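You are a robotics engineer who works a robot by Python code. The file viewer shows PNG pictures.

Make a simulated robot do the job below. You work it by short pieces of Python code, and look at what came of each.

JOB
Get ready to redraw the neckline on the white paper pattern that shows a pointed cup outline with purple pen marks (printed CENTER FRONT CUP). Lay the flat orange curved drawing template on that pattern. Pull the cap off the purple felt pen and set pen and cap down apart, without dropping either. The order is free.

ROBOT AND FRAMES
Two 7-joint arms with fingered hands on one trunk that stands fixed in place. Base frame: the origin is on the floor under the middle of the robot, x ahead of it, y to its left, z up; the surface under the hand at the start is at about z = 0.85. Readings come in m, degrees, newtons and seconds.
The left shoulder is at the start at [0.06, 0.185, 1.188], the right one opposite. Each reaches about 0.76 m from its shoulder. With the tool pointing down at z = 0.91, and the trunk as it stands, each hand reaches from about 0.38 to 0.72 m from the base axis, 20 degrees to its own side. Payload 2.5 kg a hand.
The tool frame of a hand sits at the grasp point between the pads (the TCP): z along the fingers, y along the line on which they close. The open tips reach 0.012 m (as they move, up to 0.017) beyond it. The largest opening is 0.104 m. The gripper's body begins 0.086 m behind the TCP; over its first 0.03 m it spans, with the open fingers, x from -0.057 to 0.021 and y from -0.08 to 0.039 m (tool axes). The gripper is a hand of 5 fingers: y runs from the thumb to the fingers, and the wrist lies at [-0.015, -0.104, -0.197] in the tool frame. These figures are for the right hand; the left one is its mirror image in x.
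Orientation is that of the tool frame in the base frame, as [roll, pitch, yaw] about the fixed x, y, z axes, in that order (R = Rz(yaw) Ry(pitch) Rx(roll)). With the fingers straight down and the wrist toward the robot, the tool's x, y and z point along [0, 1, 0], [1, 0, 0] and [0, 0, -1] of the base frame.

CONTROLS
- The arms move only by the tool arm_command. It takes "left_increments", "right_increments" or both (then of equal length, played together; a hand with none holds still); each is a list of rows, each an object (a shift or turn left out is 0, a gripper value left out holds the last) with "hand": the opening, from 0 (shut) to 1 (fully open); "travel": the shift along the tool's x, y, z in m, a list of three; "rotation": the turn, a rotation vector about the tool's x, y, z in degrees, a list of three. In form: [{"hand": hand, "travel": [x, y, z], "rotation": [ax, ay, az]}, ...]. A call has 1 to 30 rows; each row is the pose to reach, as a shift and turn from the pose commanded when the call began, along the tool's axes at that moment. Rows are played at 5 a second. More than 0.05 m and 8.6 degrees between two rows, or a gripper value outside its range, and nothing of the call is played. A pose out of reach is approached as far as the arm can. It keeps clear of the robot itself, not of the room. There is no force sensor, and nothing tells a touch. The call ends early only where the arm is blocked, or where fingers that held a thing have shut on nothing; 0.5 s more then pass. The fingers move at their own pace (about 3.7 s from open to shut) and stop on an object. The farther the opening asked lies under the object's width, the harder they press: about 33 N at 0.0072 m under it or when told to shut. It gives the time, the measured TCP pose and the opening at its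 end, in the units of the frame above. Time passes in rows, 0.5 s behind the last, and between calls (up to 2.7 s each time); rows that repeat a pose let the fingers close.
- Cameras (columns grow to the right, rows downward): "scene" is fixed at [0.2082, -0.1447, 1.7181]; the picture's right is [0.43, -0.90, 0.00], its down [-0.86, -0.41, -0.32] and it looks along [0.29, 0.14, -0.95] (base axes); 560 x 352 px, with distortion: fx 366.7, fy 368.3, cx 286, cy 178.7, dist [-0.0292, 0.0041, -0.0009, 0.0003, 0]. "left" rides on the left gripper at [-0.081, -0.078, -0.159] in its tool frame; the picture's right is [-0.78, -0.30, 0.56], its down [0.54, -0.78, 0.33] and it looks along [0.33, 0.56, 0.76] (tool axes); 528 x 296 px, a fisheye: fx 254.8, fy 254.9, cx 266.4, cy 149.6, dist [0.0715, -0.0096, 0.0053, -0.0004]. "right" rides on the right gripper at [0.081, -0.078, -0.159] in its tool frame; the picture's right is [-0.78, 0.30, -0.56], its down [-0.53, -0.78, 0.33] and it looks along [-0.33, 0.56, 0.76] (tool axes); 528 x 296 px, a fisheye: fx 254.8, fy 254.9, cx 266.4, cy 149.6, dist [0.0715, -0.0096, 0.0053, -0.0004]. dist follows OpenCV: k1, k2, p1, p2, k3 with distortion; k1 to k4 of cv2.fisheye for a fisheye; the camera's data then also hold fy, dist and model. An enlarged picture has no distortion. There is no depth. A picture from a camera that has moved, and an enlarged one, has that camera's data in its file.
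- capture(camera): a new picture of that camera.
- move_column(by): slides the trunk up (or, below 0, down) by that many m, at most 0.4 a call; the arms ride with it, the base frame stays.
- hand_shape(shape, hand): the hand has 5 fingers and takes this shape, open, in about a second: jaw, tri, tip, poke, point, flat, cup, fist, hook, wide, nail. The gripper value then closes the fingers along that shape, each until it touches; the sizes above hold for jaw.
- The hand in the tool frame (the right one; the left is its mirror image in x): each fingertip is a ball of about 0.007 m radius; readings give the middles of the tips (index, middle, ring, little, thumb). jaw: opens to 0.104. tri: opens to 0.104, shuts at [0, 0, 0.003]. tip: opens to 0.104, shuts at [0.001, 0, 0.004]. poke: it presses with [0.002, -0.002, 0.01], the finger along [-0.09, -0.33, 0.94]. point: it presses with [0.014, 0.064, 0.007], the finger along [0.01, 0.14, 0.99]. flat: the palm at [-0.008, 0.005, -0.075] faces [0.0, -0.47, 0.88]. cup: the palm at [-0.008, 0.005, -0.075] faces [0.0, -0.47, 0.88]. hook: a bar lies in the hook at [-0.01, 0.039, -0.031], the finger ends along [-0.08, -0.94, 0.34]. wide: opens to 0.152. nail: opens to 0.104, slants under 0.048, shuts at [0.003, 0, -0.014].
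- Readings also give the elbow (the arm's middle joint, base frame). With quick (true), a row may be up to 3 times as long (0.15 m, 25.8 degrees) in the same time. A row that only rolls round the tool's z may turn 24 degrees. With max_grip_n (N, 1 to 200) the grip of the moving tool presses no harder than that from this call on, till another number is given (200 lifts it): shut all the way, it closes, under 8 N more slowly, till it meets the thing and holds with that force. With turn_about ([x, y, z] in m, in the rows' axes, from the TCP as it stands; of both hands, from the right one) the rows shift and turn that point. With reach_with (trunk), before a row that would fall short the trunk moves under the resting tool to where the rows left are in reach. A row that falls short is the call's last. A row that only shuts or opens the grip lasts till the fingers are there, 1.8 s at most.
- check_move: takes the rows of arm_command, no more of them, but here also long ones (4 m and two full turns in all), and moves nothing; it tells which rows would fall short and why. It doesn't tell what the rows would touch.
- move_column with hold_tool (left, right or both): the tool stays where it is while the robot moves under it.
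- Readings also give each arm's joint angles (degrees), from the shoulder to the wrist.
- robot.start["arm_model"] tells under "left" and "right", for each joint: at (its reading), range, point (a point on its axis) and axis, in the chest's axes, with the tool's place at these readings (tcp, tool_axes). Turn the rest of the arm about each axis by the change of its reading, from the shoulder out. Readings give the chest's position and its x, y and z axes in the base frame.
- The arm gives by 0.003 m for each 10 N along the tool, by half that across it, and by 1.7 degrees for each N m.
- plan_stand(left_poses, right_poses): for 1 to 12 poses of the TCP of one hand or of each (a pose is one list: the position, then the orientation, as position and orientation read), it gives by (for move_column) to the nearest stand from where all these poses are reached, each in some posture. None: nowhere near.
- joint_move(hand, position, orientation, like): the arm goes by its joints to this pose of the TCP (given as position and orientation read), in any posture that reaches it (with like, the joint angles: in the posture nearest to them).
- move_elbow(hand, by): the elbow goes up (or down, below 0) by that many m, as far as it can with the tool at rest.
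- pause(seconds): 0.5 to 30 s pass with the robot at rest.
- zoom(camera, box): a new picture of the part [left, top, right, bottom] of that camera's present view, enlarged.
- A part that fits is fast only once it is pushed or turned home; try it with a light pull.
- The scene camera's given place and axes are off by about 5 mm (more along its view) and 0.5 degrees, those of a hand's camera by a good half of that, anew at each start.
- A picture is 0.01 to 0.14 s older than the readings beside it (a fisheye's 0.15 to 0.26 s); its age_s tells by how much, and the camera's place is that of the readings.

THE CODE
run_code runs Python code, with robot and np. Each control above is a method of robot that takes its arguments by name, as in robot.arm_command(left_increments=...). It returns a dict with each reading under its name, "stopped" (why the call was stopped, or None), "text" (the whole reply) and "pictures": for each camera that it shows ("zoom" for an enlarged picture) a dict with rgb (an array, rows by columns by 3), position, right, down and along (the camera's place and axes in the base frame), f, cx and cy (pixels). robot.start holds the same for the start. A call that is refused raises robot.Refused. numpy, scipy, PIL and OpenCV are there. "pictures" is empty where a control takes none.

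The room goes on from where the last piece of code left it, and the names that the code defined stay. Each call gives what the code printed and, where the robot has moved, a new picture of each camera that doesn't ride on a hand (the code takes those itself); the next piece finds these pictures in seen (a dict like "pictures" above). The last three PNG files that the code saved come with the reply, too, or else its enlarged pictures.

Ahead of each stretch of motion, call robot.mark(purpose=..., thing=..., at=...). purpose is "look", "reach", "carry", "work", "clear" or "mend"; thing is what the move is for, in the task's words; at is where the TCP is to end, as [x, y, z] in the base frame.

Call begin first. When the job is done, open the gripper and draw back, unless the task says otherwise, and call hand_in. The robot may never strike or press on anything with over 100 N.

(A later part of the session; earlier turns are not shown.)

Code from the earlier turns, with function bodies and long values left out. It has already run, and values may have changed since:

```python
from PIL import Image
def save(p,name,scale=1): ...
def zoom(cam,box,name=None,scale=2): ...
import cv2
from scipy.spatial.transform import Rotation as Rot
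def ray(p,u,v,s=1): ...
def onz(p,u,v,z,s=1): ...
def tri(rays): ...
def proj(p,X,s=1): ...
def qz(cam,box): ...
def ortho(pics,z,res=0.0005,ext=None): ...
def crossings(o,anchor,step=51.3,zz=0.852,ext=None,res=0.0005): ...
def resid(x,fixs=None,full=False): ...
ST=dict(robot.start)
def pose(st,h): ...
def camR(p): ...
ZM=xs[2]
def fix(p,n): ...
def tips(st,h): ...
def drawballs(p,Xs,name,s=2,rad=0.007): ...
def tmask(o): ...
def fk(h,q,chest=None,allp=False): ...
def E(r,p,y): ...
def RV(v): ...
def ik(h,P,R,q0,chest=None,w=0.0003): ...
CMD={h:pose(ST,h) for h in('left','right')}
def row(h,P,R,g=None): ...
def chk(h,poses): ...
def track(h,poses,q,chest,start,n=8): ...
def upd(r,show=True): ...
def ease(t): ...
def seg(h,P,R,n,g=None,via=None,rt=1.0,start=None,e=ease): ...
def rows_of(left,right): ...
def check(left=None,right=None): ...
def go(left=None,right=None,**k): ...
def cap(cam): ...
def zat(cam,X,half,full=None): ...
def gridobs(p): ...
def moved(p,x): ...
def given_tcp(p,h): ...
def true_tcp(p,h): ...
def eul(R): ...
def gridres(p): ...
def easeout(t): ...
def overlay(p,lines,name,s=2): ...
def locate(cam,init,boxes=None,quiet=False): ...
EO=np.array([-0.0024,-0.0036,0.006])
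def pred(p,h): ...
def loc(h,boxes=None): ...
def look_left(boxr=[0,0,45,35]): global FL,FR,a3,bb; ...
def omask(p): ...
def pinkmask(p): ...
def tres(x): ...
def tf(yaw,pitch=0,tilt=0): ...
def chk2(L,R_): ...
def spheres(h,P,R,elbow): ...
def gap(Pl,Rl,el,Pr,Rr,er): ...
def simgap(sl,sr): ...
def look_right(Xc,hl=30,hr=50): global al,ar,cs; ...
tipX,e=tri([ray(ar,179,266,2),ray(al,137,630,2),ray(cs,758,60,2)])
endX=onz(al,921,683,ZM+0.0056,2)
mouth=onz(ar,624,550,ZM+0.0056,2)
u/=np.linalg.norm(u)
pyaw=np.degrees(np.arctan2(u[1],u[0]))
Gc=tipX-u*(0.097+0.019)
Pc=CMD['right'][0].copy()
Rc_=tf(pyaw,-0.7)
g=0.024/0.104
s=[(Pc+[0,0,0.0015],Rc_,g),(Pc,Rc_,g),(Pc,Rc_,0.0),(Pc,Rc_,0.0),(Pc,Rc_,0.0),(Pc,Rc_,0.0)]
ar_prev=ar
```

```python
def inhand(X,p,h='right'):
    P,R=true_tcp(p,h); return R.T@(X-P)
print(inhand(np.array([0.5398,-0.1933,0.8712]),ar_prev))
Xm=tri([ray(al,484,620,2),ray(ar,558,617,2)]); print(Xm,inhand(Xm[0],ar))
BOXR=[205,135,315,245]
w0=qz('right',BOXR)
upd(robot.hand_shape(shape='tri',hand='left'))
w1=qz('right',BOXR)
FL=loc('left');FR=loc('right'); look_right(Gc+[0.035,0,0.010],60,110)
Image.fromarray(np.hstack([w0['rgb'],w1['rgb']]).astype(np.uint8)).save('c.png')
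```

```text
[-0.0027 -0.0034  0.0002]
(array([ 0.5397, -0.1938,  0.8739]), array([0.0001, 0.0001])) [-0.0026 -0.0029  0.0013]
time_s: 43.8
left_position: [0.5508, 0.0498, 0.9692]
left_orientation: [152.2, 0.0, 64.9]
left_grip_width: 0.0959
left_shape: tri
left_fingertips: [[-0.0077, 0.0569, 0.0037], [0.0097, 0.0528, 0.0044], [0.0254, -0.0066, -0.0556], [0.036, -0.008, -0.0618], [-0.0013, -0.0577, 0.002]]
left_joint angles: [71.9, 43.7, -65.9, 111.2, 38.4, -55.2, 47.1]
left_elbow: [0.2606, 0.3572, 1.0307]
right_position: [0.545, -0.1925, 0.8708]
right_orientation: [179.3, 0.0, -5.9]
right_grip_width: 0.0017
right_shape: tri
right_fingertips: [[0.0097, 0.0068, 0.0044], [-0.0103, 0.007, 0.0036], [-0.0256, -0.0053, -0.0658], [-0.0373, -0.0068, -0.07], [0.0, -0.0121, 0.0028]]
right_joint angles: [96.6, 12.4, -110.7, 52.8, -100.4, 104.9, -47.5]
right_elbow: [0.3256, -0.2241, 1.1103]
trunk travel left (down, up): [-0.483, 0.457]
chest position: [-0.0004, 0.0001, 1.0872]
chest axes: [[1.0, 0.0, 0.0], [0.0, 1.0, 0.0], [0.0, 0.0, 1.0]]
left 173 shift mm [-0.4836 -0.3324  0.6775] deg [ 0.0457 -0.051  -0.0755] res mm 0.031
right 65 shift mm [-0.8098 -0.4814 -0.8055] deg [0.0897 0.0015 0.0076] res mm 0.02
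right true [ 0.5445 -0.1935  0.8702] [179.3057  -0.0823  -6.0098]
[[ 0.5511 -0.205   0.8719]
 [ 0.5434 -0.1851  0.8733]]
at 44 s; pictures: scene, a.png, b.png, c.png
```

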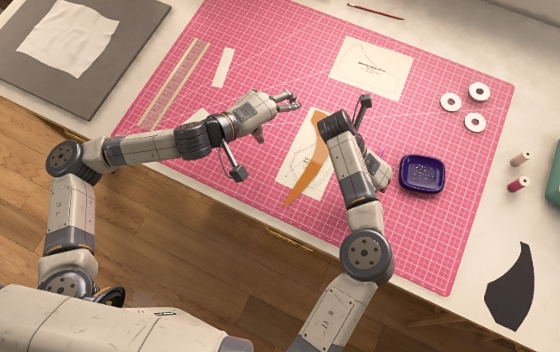

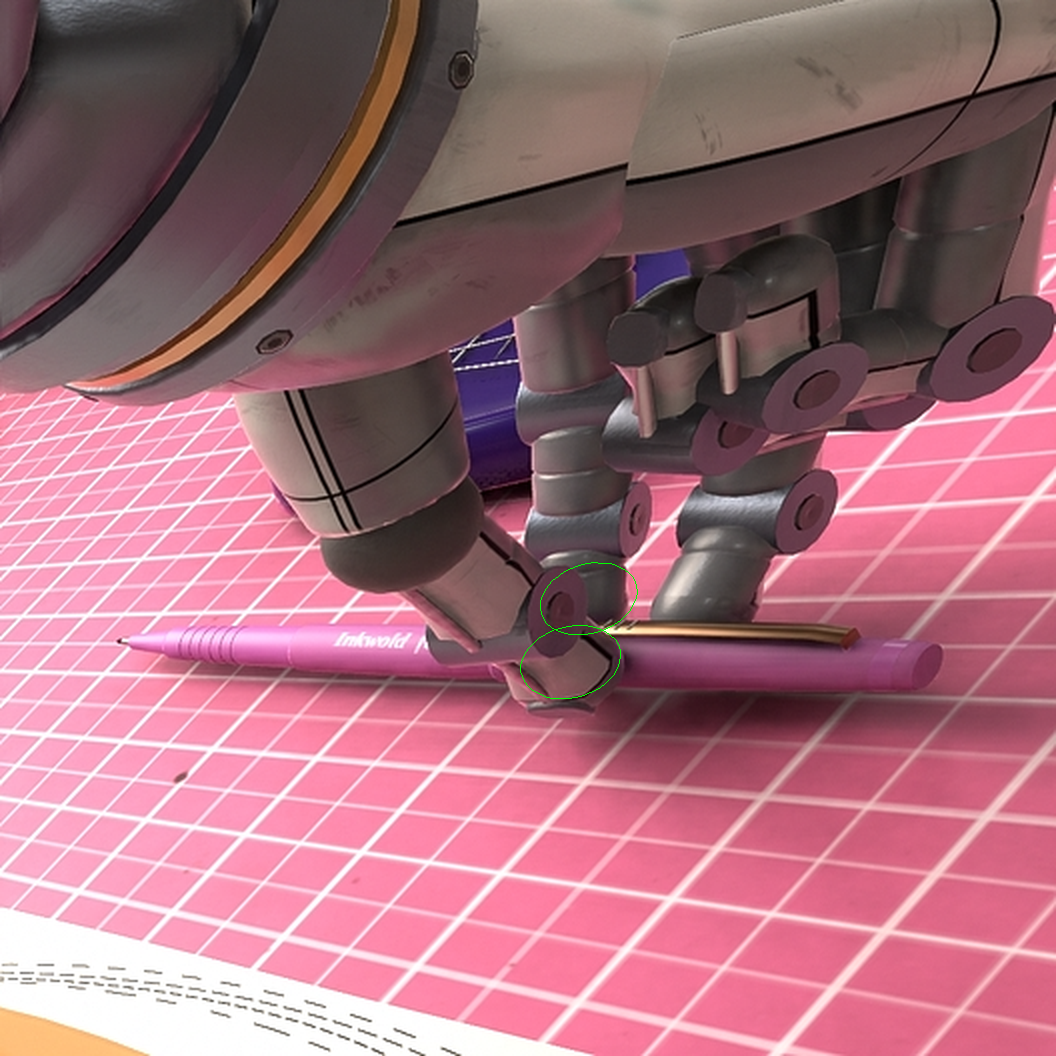

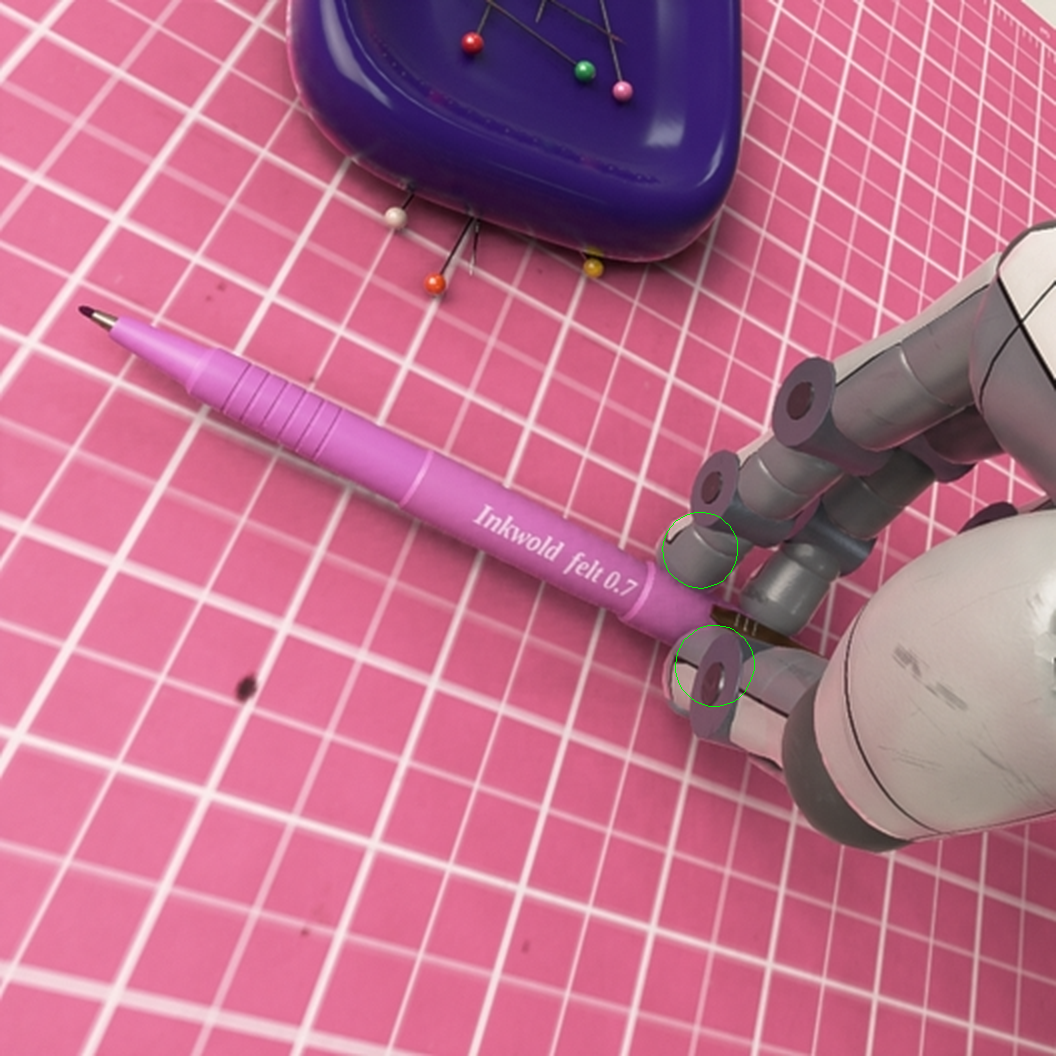

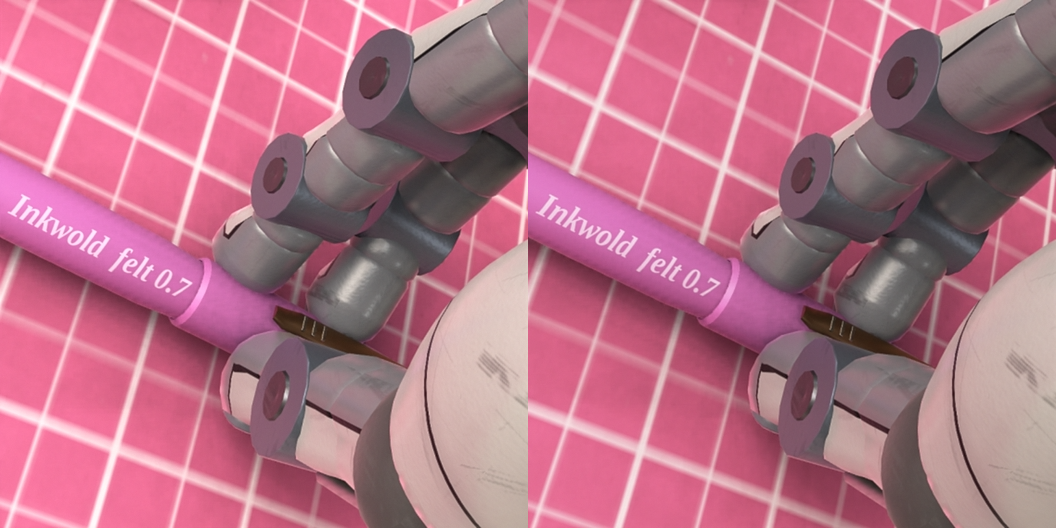

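```python
tipX,e=tri([ray(ar,80,308,2),ray(al,117,642,2)]); tipH=inhand(tipX,ar); print(tipX,e,tipH)
axH=np.array([-0.0026,-0.0031,0.0086]); uH=tipH-axH; uH/=np.linalg.norm(uH); print(uH)
P,R=true_tcp(ar,'right'); print(proj(al,P+R@(tipH-uH*0.159),2),proj(ar,P+R@(tipH-uH*0.098),2))
Rr=tf(62,11); Pr=np.array([0.52,-0.165,0.91])
def left_goal(Pr,Rr,s_tip=0.047,pitch=-29,depth=0.003):
    uu=Rr@uH; G=Pr+Rr@(tipH-uH*s_tip)
    R0_=tf(np.degrees(np.arctan2(uu[1],uu[0])),pitch); ax=np.cross(R0_[:,0],uu); Rl=Rot.from_rotvec(ax).as_matrix()@R0_
    return G-Rl@np.array([0,0,depth]),Rl,uu
Pl,Rl,uu=left_goal(Pr,Rr); print(Pl,eul(Rl),uu)
Ppre=Pl-Rl[:,2]*0.028+uu*0.01
sr=seg('right',Pr,Rr,16,g=0.0,via=[CMD['right'][0]+[0,0,0.035]]); sr+=[sr[-1]]*5
g=0.03/0.104
sl=[(CMD['left'][0],CMD['left'][1],g)]*6+seg('left',Ppre,Rl,15,g=g,via=[Ppre+uu*0.07+[0,0,0.005]])
simgap(sl,sr); check(sl,sr); simgap([(Pl,Rl)],[(Pr,Rr)])
```

```text
[ 0.6585 -0.1997  0.8653] [0.0001 0.0001] [ 0.116  -0.0098  0.011 ]
[ 0.9982 -0.0561  0.0198]
[[925.6346 661.0449]] [[630.9522 585.3557]]
[ 0.5433 -0.0992  0.9041] [151.       0.5014  65.3726] [ 0.4167  0.909  -0.0088]
1 ('palm', 'wrist') 0.068 [ 72.  44. -66. 111.  38. -55.  47.] [  97.   14. -111.   55. -101.  104.  -49.] [0.26 0.36 1.03] 0.0
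3 ('palm', 'wrist') 0.076 [ 72.  44. -66. 111.  38. -55.  47.] [  99.   17. -110.   62. -102.  102.  -54.] [0.26 0.36 1.03] 0.0
5 ('palm', 'wrist') 0.089 [ 72.  44. -66. 111.  38. -55.  47.] [ 102.   22. -110.   70. -103.   98.  -61.] [0.26 0.36 1.03] 0.0
7 ('index', 'cam') 0.083 [ 71.  42. -66. 111.  37. -55.  48.] [ 104.   27. -109.   78. -104.   93.  -69.] [0.26 0.35 1.03] 0.0
9 ('index', 'cam') 0.069 [ 71.  39. -67. 109.  33. -56.  50.] [ 105.   31. -108.   84. -105.   89.  -79.] [0.27 0.34 1.02] 0.0
11 ('palm', 'cam') 0.05 [ 70.  34. -68. 107.  29. -57.  52.] [ 106.   35. -107.   88. -104.   84.  -88.] [0.28 0.32 1.01] 0.0
13 ('palm', 'cam') 0.041 [ 69.  29. -69. 106.  24. -59.  55.] [ 106.   37. -106.   90. -104.   81.  -95.] [0.29 0.3  1.  ] 0.0
15 ('palm', 'cam') 0.038 [ 68.  25. -70. 104.  21. -61.  57.] [ 106.   38. -106.   91. -103.   80.  -98.] [0.3  0.28 1.  ] 0.0
17 ('palm', 'cam') 0.037 [ 68.  21. -71. 104.  18. -64.  59.] [ 106.   38. -106.   91. -103.   80.  -98.] [0.3  0.26 0.99] 0.0
19 ('palm', 'thumb') 0.039 [ 67.  19. -72. 103.  17. -65.  60.] [ 106.   38. -106.   91. -103.   80.  -98.] [0.3  0.25 0.99] 0.0
20 ('palm', 'thumb') 0.037 [ 67.  19. -72. 103.  17. -65.  60.] [ 106.   38. -106.   91. -103.   80.  -98.] [0.3  0.25 0.99] 0.0
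every row is in reach
left fingertips at the last pose, as now bent (base frame): [[0.579, -0.113, 0.953], [0.585, -0.097, 0.952], [0.516, -0.048, 0.973], [0.517, -0.036, 0.979], [0.489, -0.063, 0.899]]
right fingertips at the last pose, as now bent (base frame): [[0.53, -0.159, 0.905], [0.521, -0.177, 0.905], [0.515, -0.191, 0.975], [0.509, -0.201, 0.98], [0.509, -0.159, 0.91]]
0 ('palm', 'thumb') 0.023 [ 65.  15. -73.  98.  13. -62.  61.] [ 105.   38. -104.   91. -104.   81.  -98.] [0.3  0.24 0.98] 0.0
at 44 s; pictures: scene
```

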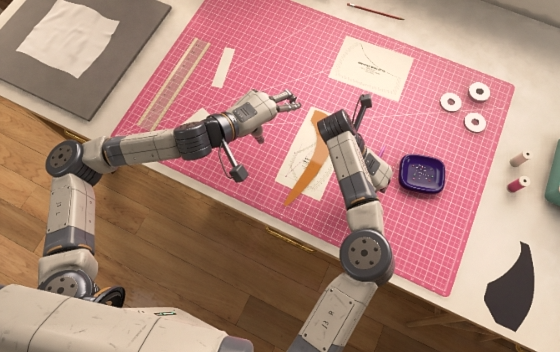

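```python
robot.mark(purpose='carry',thing='purple felt pen (to the left hand)',at=Pr.tolist())
go(sl,sr,max_grip_n=22)
FL=loc('left');FR=loc('right')
def look_both(X,hl=70,hr=90):
    global al,ar,cs,PL,RL,PR,RR
    al=FL(zat('left',X,hl)); ar=FR(zat('right',X,hr)); cs=fix(zat('scene',X,46),'scene')
    PR,RR=true_tcp(ar,'right'); PL,RL=true_tcp(al,'left'); print('right true',PR-EO,eul(RR),'left true',PL-EO,eul(RL))
    T=np.vstack([PL+np.array(ST['left_fingertips'])[[0,1,4]]@RL.T])
    for p,f in ((al,'a.png'),(ar,'b.png'),(cs,'c.png')): drawballs(p,T,f)
look_both(Pl+EO)
```

```text
time_s: 47.2
left_position: [0.5532, -0.0257, 0.9399]
left_orientation: [151.5, 0.2, 65.3]
left_grip_width: 0.0318
left_shape: tri
left_fingertips: [[-0.0089, 0.022, 0.0039], [0.0097, 0.0225, 0.0033], [0.0254, -0.0066, -0.0556], [0.036, -0.008, -0.0618], [0.0001, -0.0234, 0.0032]]
left_joint angles: [67.8, 28.9, -68.5, 105.8, 24.0, -59.9, 54.4]
left_elbow: [0.2916, 0.2985, 1.0039]
right_position: [0.5212, -0.1665, 0.9092]
right_orientation: [-169.5, 0.1, 59.0]
right_grip_width: 0.0001
right_shape: tri
right_fingertips: [[0.0098, 0.0012, 0.0041], [-0.0098, -0.0016, 0.0016], [-0.0247, -0.0047, -0.0641], [-0.0369, -0.0054, -0.0687], [0.0008, 0.0027, -0.0037]]
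right_joint angles: [105.9, 37.5, -105.5, 90.8, -104.0, 81.5, -94.8]
right_elbow: [0.2784, -0.3353, 1.1434]
left joints allow a turn about the tool's z of: [40.0, -80.0]
right joints allow a turn about the tool's z of: [80.0, -60.0]
trunk travel left (down, up): [-0.483, 0.457]
chest position: [-0.0004, 0.0002, 1.0872]
chest axes: [[1.0, 0.0, 0.0], [0.0, 1.0, -0.0001], [0.0, 0.0001, 1.0]]
stopped in row 15 (right hand): the held thing left the tool; the commanded pose is now the measured one
STOPPED stopped in row 15 (right hand): the held thing left the tool; the commanded pose is now the measured one cmd [ 0.5352 -0.0843  0.9285] [ 0.52  -0.165  0.91 ]
left 115 shift mm [-0.3529 -1.1103  0.491 ] deg [-0.0754 -0.2098  0.0926] res mm 0.022
right 75 shift mm [ 0.1477 -0.5873 -0.5573] deg [-0.0986 -0.0714  0.062 ] res mm 0.022
right true [ 0.5218 -0.1689  0.9092] [-169.4774    0.2406   58.9714] left true [ 0.5526 -0.0256  0.9384] [151.4117   0.3346  65.455 ]
at 47 s; pictures: scene, a.png, b.png, c.png
```

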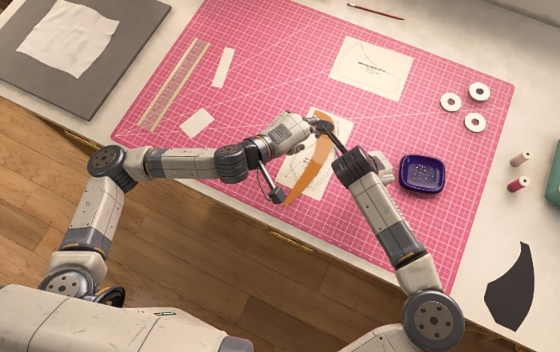

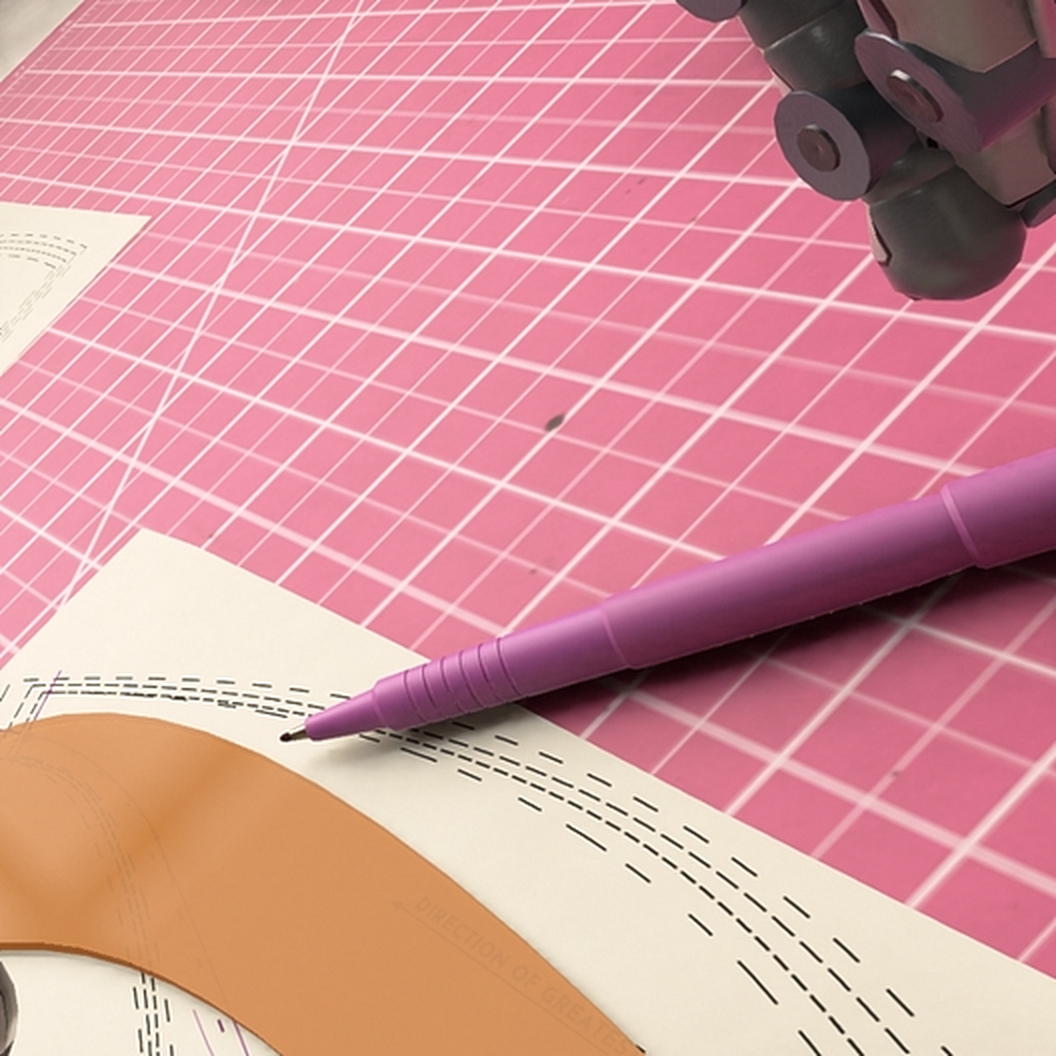

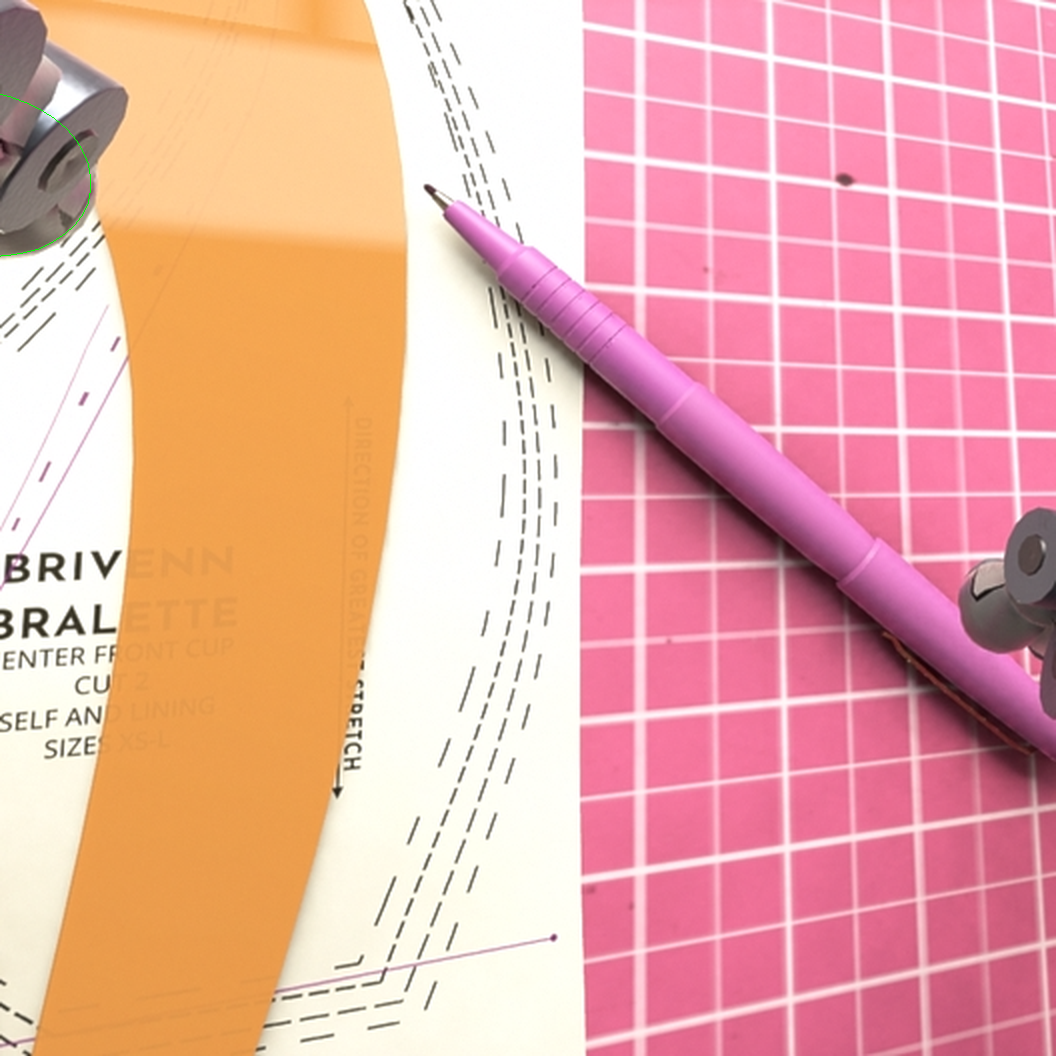

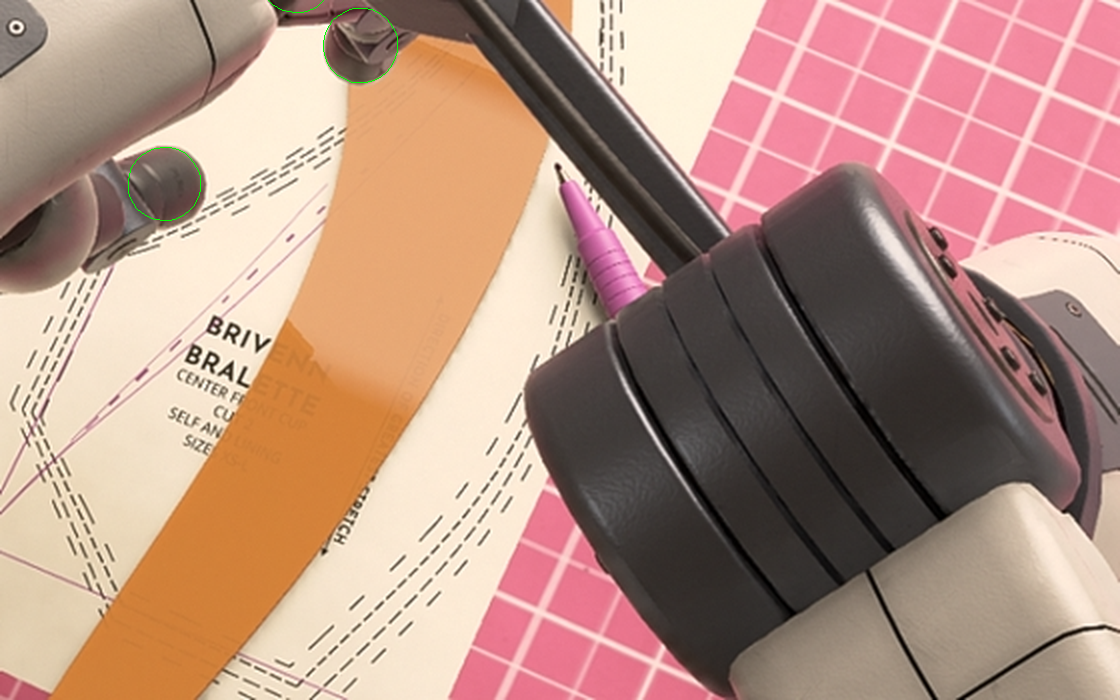

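```python
for h in CMD: CMD[h]=pose(ST,h)
def gray(p): return cv2.cvtColor(np.asarray(p['rgb']).astype(np.uint8),cv2.COLOR_RGB2GRAY)
pp=np.array([[[20,208]],[[90,242]],[[175,286]],[[313,328]],[[273,176]],[[274,400]],[[373,77]]],np.float32)
q_,_,_=cv2.calcOpticalFlowPyrLK(gray(w0),(gray(w1)*(gray(w0).mean()/gray(w1).mean())).clip(0,255).astype(np.uint8),pp,None,winSize=(21,21)); print((q_-pp)[:,0])
tipX,e=tri([ray(ar,425,186,2),ray(al,281,739,2),ray(cs,557,164,2)]); print(tipX,e)
mouth,e=tri([ray(ar,863,566,2),ray(al,966,526,2)]); print(mouth,e,np.linalg.norm(tipX-mouth))
u=tipX-mouth;u[2]=0;u/=np.linalg.norm(u);pyaw=np.degrees(np.arctan2(u[1],u[0]));print(pyaw)
Lp=[FL(qz('left',[x,y,x+130,y+130])) for x in (270,398) for y in (40,166)]
Rp=[FR(qz('right',[x,y,x+130,y+130])) for x in (0,110,220) for y in (40,166)]
ext4=(0.38,0.72,-0.30,0.05)
Image.fromarray(np.hstack([ortho(Lp,ZM,0.0005,ext4),ortho(Rp,ZM,0.0005,ext4)])).save('a.png')
save(cap('left'),'b.png',2);save(cap('right'),'c.png',2)
```

```text
[[-0.0194  0.0063]
 [ 0.0071 -0.0152]
 [ 0.0029 -0.0227]
 [ 0.0145 -0.0093]
 [-0.0172 -0.0646]
 [ 0.0455 -0.1465]
 [ 0.1316 -0.291 ]]
[ 0.6002 -0.0826  0.8629] [0.0001 0.0001 0.0002]
[ 0.5339 -0.1569  0.8644] [0.0005 0.0005] 0.09957929107181986
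48.25325108822068
at 47 s; pictures: a.png, b.png, c.png
```

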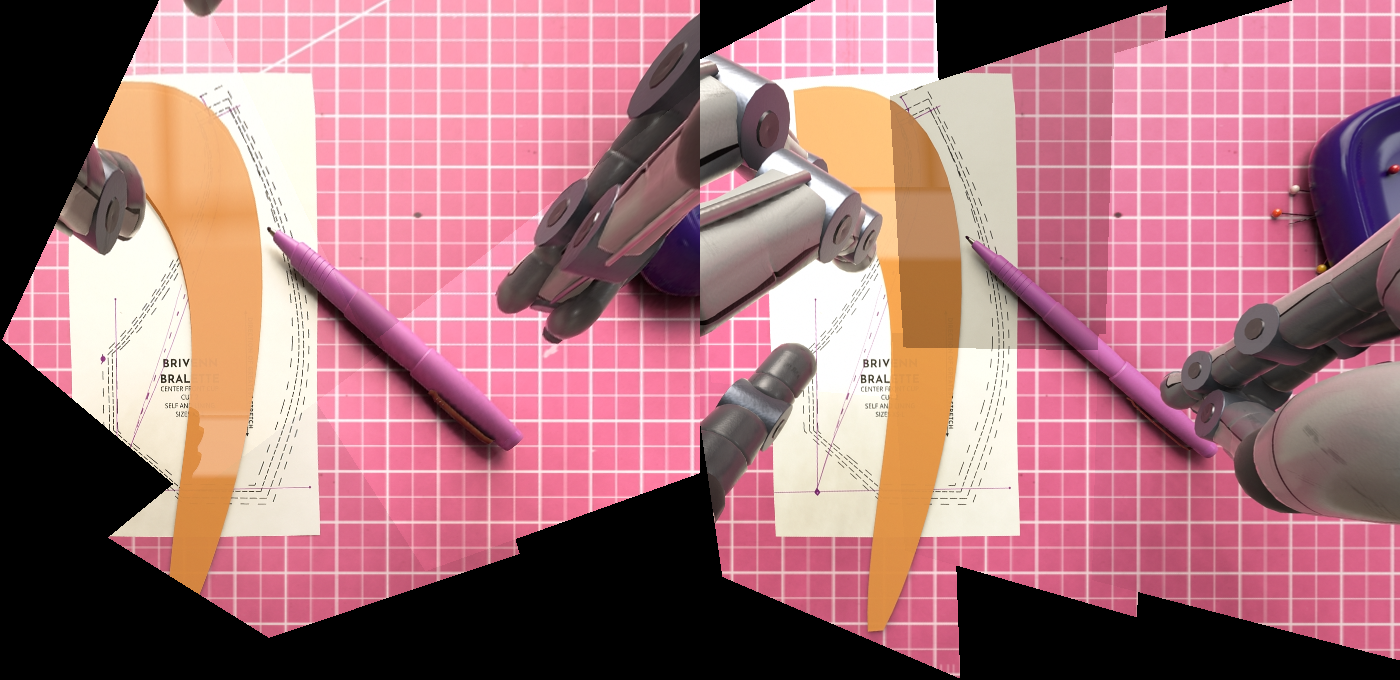

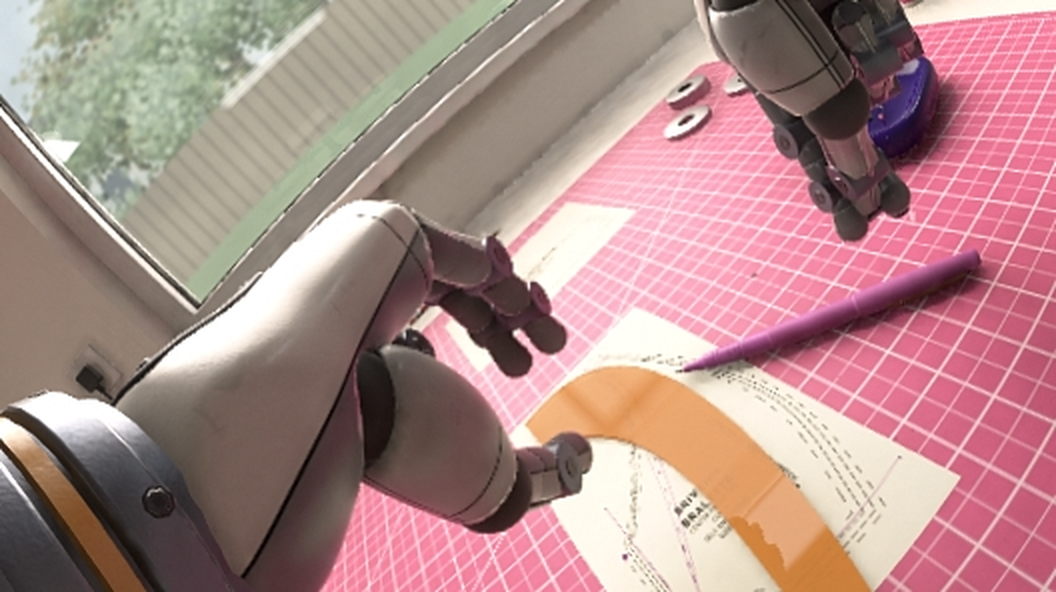

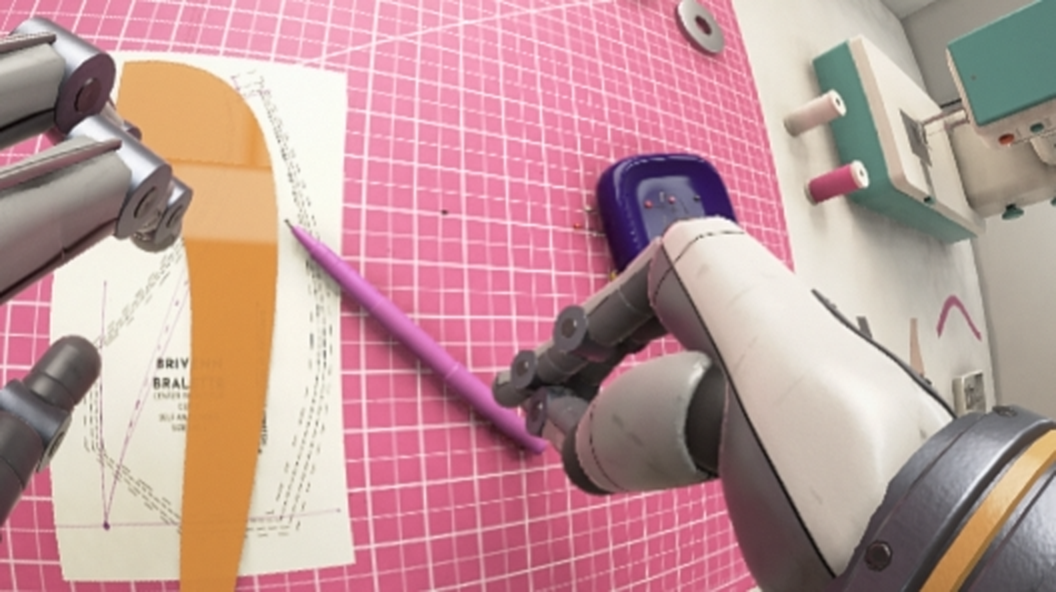

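```python
v=np.array([u[1],-u[0],0]); mouth=tipX-u*0.098
Gb=mouth+u*0.038
Pb=Gb-EO+[0,0.001,0]; Pb[2]=0.870
Pw=np.array([0.515,-0.262,0.925]); Rw=tf(pyaw,15)
gl=0.022/0.104
sr=seg('right',Pw,Rw,9,g=0.024/0.104); sr+=[sr[-1]]*5
sl=seg('left',Pb,tf(pyaw,-0.7),14,g=gl,via=[[Pb[0],Pb[1]+0.02,0.915],[Pb[0],Pb[1],0.90]],rt=0.85)
print(Pb); simgap(sl,sr); check(sl,sr)
```

```text
[ 0.5627 -0.1227  0.87  ]
1 ('palm', 'cam') 0.046 [ 70.  26. -69. 102.  27. -60.  52.] [ 106.   39. -105.   91. -103.   82.  -95.] [0.3  0.29 1.01] 0.0
3 ('palm', 'cam') 0.057 [ 73.  20. -71.  94.  34. -60.  46.] [ 107.   43. -105.   90. -102.   83.  -97.] [0.31 0.26 1.02] 0.0
5 ('cam', 'wrist') 0.071 [ 76.  13. -72.  83.  44. -60.  37.] [ 108.   46. -105.   88. -101.   84.  -99.] [0.32 0.23 1.03] 0.0
7 ('cam', 'wrist') 0.072 [ 78.   6. -72.  70.  53. -61.  26.] [ 108.   48. -106.   86. -100.   84. -101.] [0.33 0.19 1.04] 0.0
9 ('cam', 'wrist') 0.067 [ 79.   0. -71.  59.  59. -62.  17.] [ 108.   49. -106.   86. -100.   84. -102.] [0.33 0.17 1.04] 0.0
11 ('wrist', 'cam') 0.063 [ 78.  -2. -71.  55.  61. -62.  13.] [ 108.   49. -106.   86. -100.   84. -102.] [0.32 0.16 1.04] 0.0
13 ('wrist', 'cam') 0.064 [ 78.  -2. -71.  55.  61. -61.  13.] [ 108.   49. -106.   86. -100.   84. -102.] [0.32 0.16 1.04] 0.0
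every row is in reach
left fingertips at the last pose, as now bent (base frame): [[0.573, -0.144, 0.865], [0.585, -0.13, 0.866], [0.573, -0.099, 0.924], [0.58, -0.09, 0.931], [0.545, -0.107, 0.866]]
right fingertips at the last pose, as now bent (base frame): [[0.522, -0.255, 0.922], [0.507, -0.269, 0.924], [0.508, -0.289, 0.989], [0.5, -0.298, 0.994], [0.519, -0.264, 0.928]]
at 47 s; pictures: scene
```

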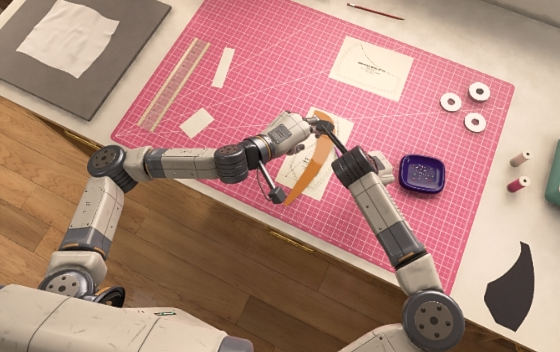

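```python
Pw=np.array([0.517,-0.248,0.92])
sr=seg('right',Pw,Rw,9,g=0.024/0.104); sr+=[sr[-1]]*5
robot.mark(purpose='mend',thing='purple felt pen (pick it up again by the barrel)',at=[float(Pb[0]),float(Pb[1]),0.864])
go(sl,sr,max_grip_n=200)
FL=loc('left');FR=loc('right'); look_both(Gb+[0,0,0.005],55,40)
T=PL+np.array(ST['left_fingertips'])[[0,1,4]]@RL.T
print('tips in pen frame (s, across, height over mat)',np.c_[(T-mouth)@u,(T-mouth)@v,T[:,2]-ZM])
```

```text
time_s: 50.4
left_position: [0.563, -0.1218, 0.8686]
left_orientation: [179.2, 0.0, 48.6]
left_grip_width: 0.0204
left_shape: tri
left_fingertips: [[-0.009, 0.0181, 0.0039], [0.0087, 0.0173, 0.0041], [0.0254, -0.0066, -0.0556], [0.036, -0.008, -0.0618], [-0.0002, -0.0179, 0.0033]]
left_joint angles: [77.7, -1.8, -71.8, 55.6, 60.6, -60.9, 14.1]
left_elbow: [0.3228, 0.1566, 1.0344]
right_position: [0.5169, -0.2481, 0.9217]
right_orientation: [-164.9, 0.2, 48.1]
right_grip_width: 0.0255
right_shape: tri
right_fingertips: [[0.009, 0.0183, 0.0038], [-0.0086, 0.0191, 0.0029], [-0.0254, -0.0068, -0.0548], [-0.036, -0.0095, -0.0622], [-0.0015, -0.0196, 0.0032]]
right_joint angles: [106.9, 46.6, -104.8, 85.5, -99.9, 84.9, -99.7]
right_elbow: [0.2515, -0.3683, 1.1422]
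left joints allow a turn about the tool's z of: [30.0, -60.0]
right joints allow a turn about the tool's z of: [70.0, -50.0]
trunk travel left (down, up): [-0.483, 0.457]
chest position: [-0.0004, 0.0001, 1.0872]
chest axes: [[1.0, 0.0, 0.0], [0.0, 1.0, 0.0], [0.0, 0.0, 1.0]]
STOPPED None cmd [ 0.5627 -0.1227  0.87  ] [ 0.517 -0.248  0.92 ]
left 67 shift mm [ 1.3555 -1.4496  0.7534] deg [ 0.0279 -0.0204 -0.1424] res mm 0.02
right 89 shift mm [-0.2819 -1.3912 -1.0913] deg [ 0.0838  0.1137 -0.0566] res mm 0.023
right true [ 0.5177 -0.25    0.9205] [-164.8672    0.1391   48.0208] left true [ 0.5625 -0.1229  0.8692] [179.2022   0.0657  48.4559]
tips in pen frame (s, across, height over mat) [[ 0.0296  0.0175  0.0137]
 [ 0.0473  0.0166  0.0134]
 [ 0.0383 -0.0186  0.0138]]
at 50 s; pictures: scene, a.png, b.png, c.png
```

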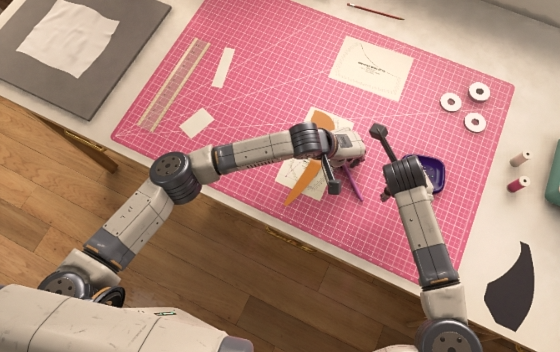

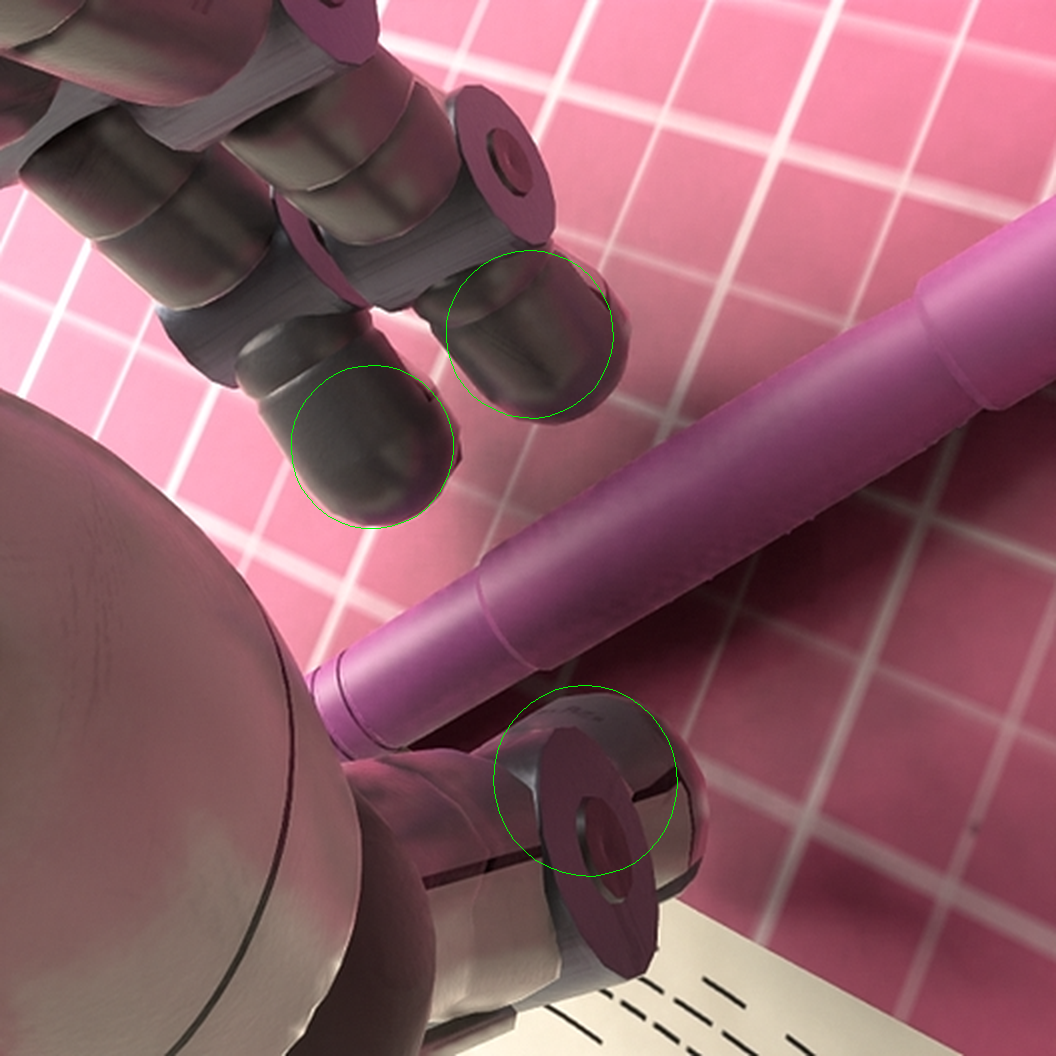

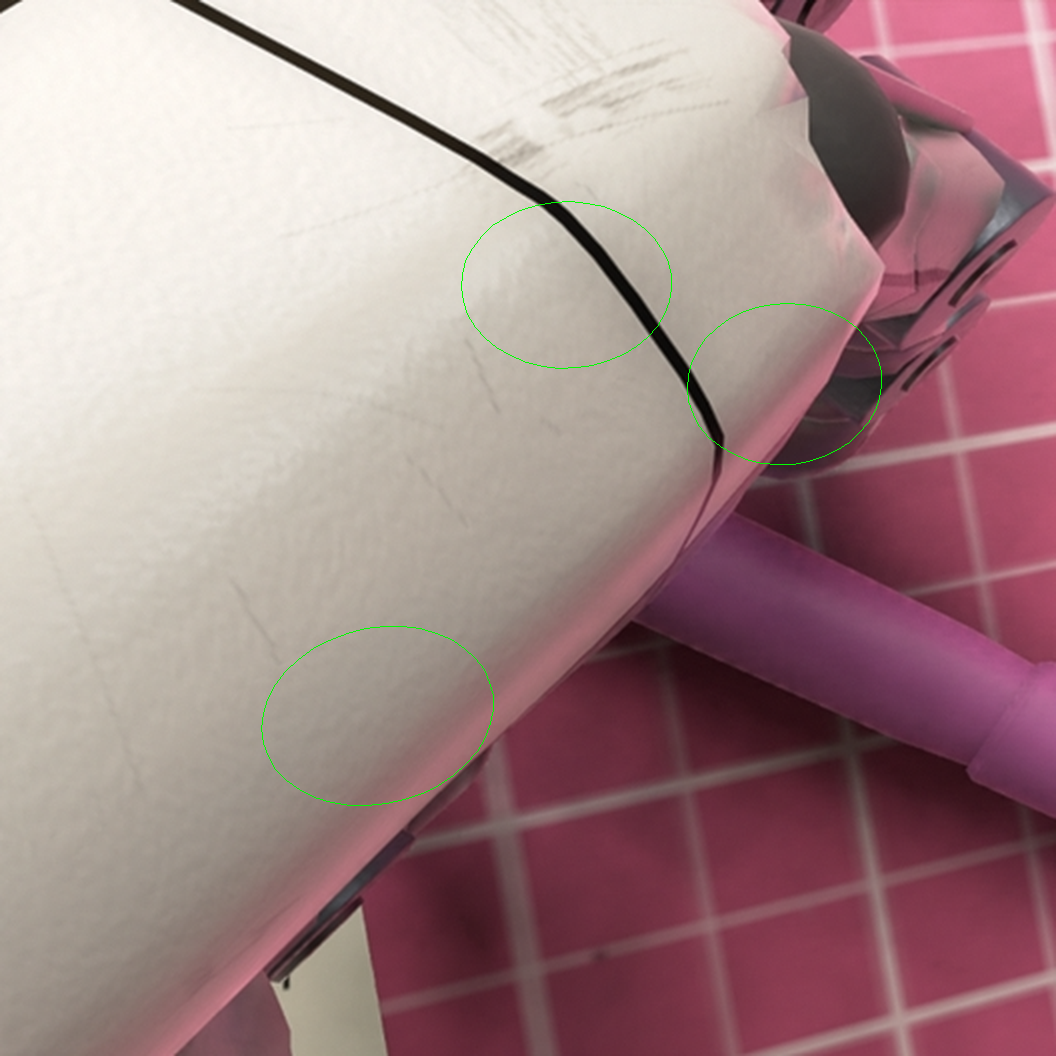

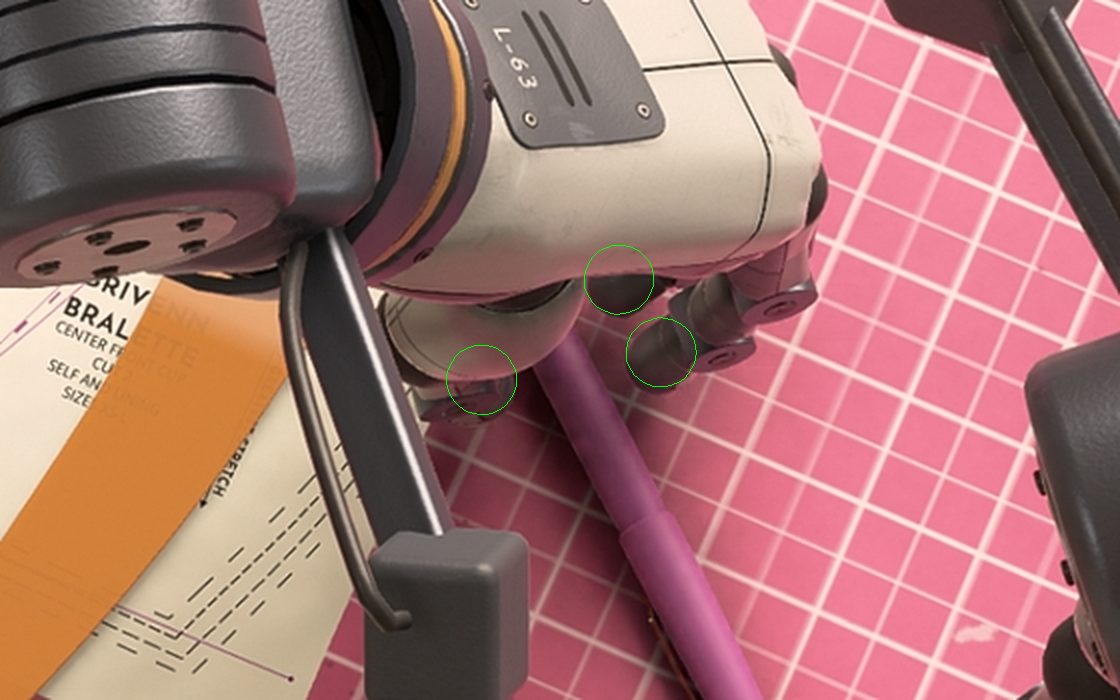

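```python
Pb=CMD['left'][0]+v*0.0008-u*0.0015; Pb[2]=0.8628; Rb=CMD['left'][1]
s=[(Pb+[0,0,0.003],Rb,gl),(Pb+[0,0,0.0005],Rb,gl),(Pb,Rb,0.0),(Pb,Rb,0.0),(Pb,Rb,0.0),(Pb,Rb,0.0),(Pb,Rb,0.0)]
go(left=s,max_grip_n=5)
FL=loc('left');FR=loc('right'); look_both(Gb+[0,0,0.003],55,60)
T=PL+np.array(ST['left_fingertips'])[[0,1,4]]@RL.T
print('tips in pen frame (s, across, height over mat)',np.c_[(T-mouth)@u,(T-mouth)@v,T[:,2]-ZM])
```

```text
time_s: 53.2
left_position: [0.5611, -0.1234, 0.866]
left_orientation: [179.1, 0.1, 48.6]
left_grip_width: 0.0
left_shape: tri
left_fingertips: [[-0.0094, 0.0061, 0.0052], [0.0091, 0.007, 0.0045], [0.025, -0.0049, -0.0632], [0.0361, -0.0068, -0.0679], [0.0009, -0.0131, 0.0042]]
left_joint angles: [80.3, -1.2, -77.8, 55.3, 65.3, -57.8, 15.8]
left_elbow: [0.3277, 0.1592, 1.0456]
right_position: [0.5168, -0.2487, 0.9215]
right_orientation: [-164.9, 0.1, 48.1]
right_grip_width: 0.0255
right_shape: tri
right_fingertips: [[0.009, 0.0183, 0.0038], [-0.0086, 0.0191, 0.0029], [-0.0254, -0.0068, -0.0548], [-0.036, -0.0095, -0.0622], [-0.0015, -0.0196, 0.0032]]
right_joint angles: [107.0, 46.6, -104.8, 85.5, -99.8, 84.9, -99.7]
right_elbow: [0.2515, -0.3683, 1.1422]
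left joints allow a turn about the tool's z of: [30.0, -60.0]
trunk travel left (down, up): [-0.483, 0.457]
chest position: [0.0001, -0.0006, 1.0876]
chest axes: [[1.0, 0.0, 0.0009], [0.0, 1.0, -0.0003], [-0.0009, 0.0003, 1.0]]
STOPPED None cmd [ 0.5623 -0.1244  0.8628] [ 0.517 -0.248  0.92 ]
left 67 shift mm [-0.6396 -0.5641 -0.1769] deg [ 0.0317 -0.0683 -0.1085] res mm 0.018
right 92 shift mm [ 0.2584 -1.0513 -0.9394] deg [ 0.1   -0.091  0.016] res mm 0.022
right true [ 0.5171 -0.2498  0.9209] [-164.9116    0.1104   48.0197] left true [ 0.5617 -0.1244  0.8656] [179.0883   0.1003  48.4997]
tips in pen frame (s, across, height over mat) [[ 0.0275  0.0059  0.0086]
 [ 0.046   0.0067  0.0093]
 [ 0.0377 -0.0134  0.0093]]
at 53 s; pictures: scene, a.png, b.png, c.png
```

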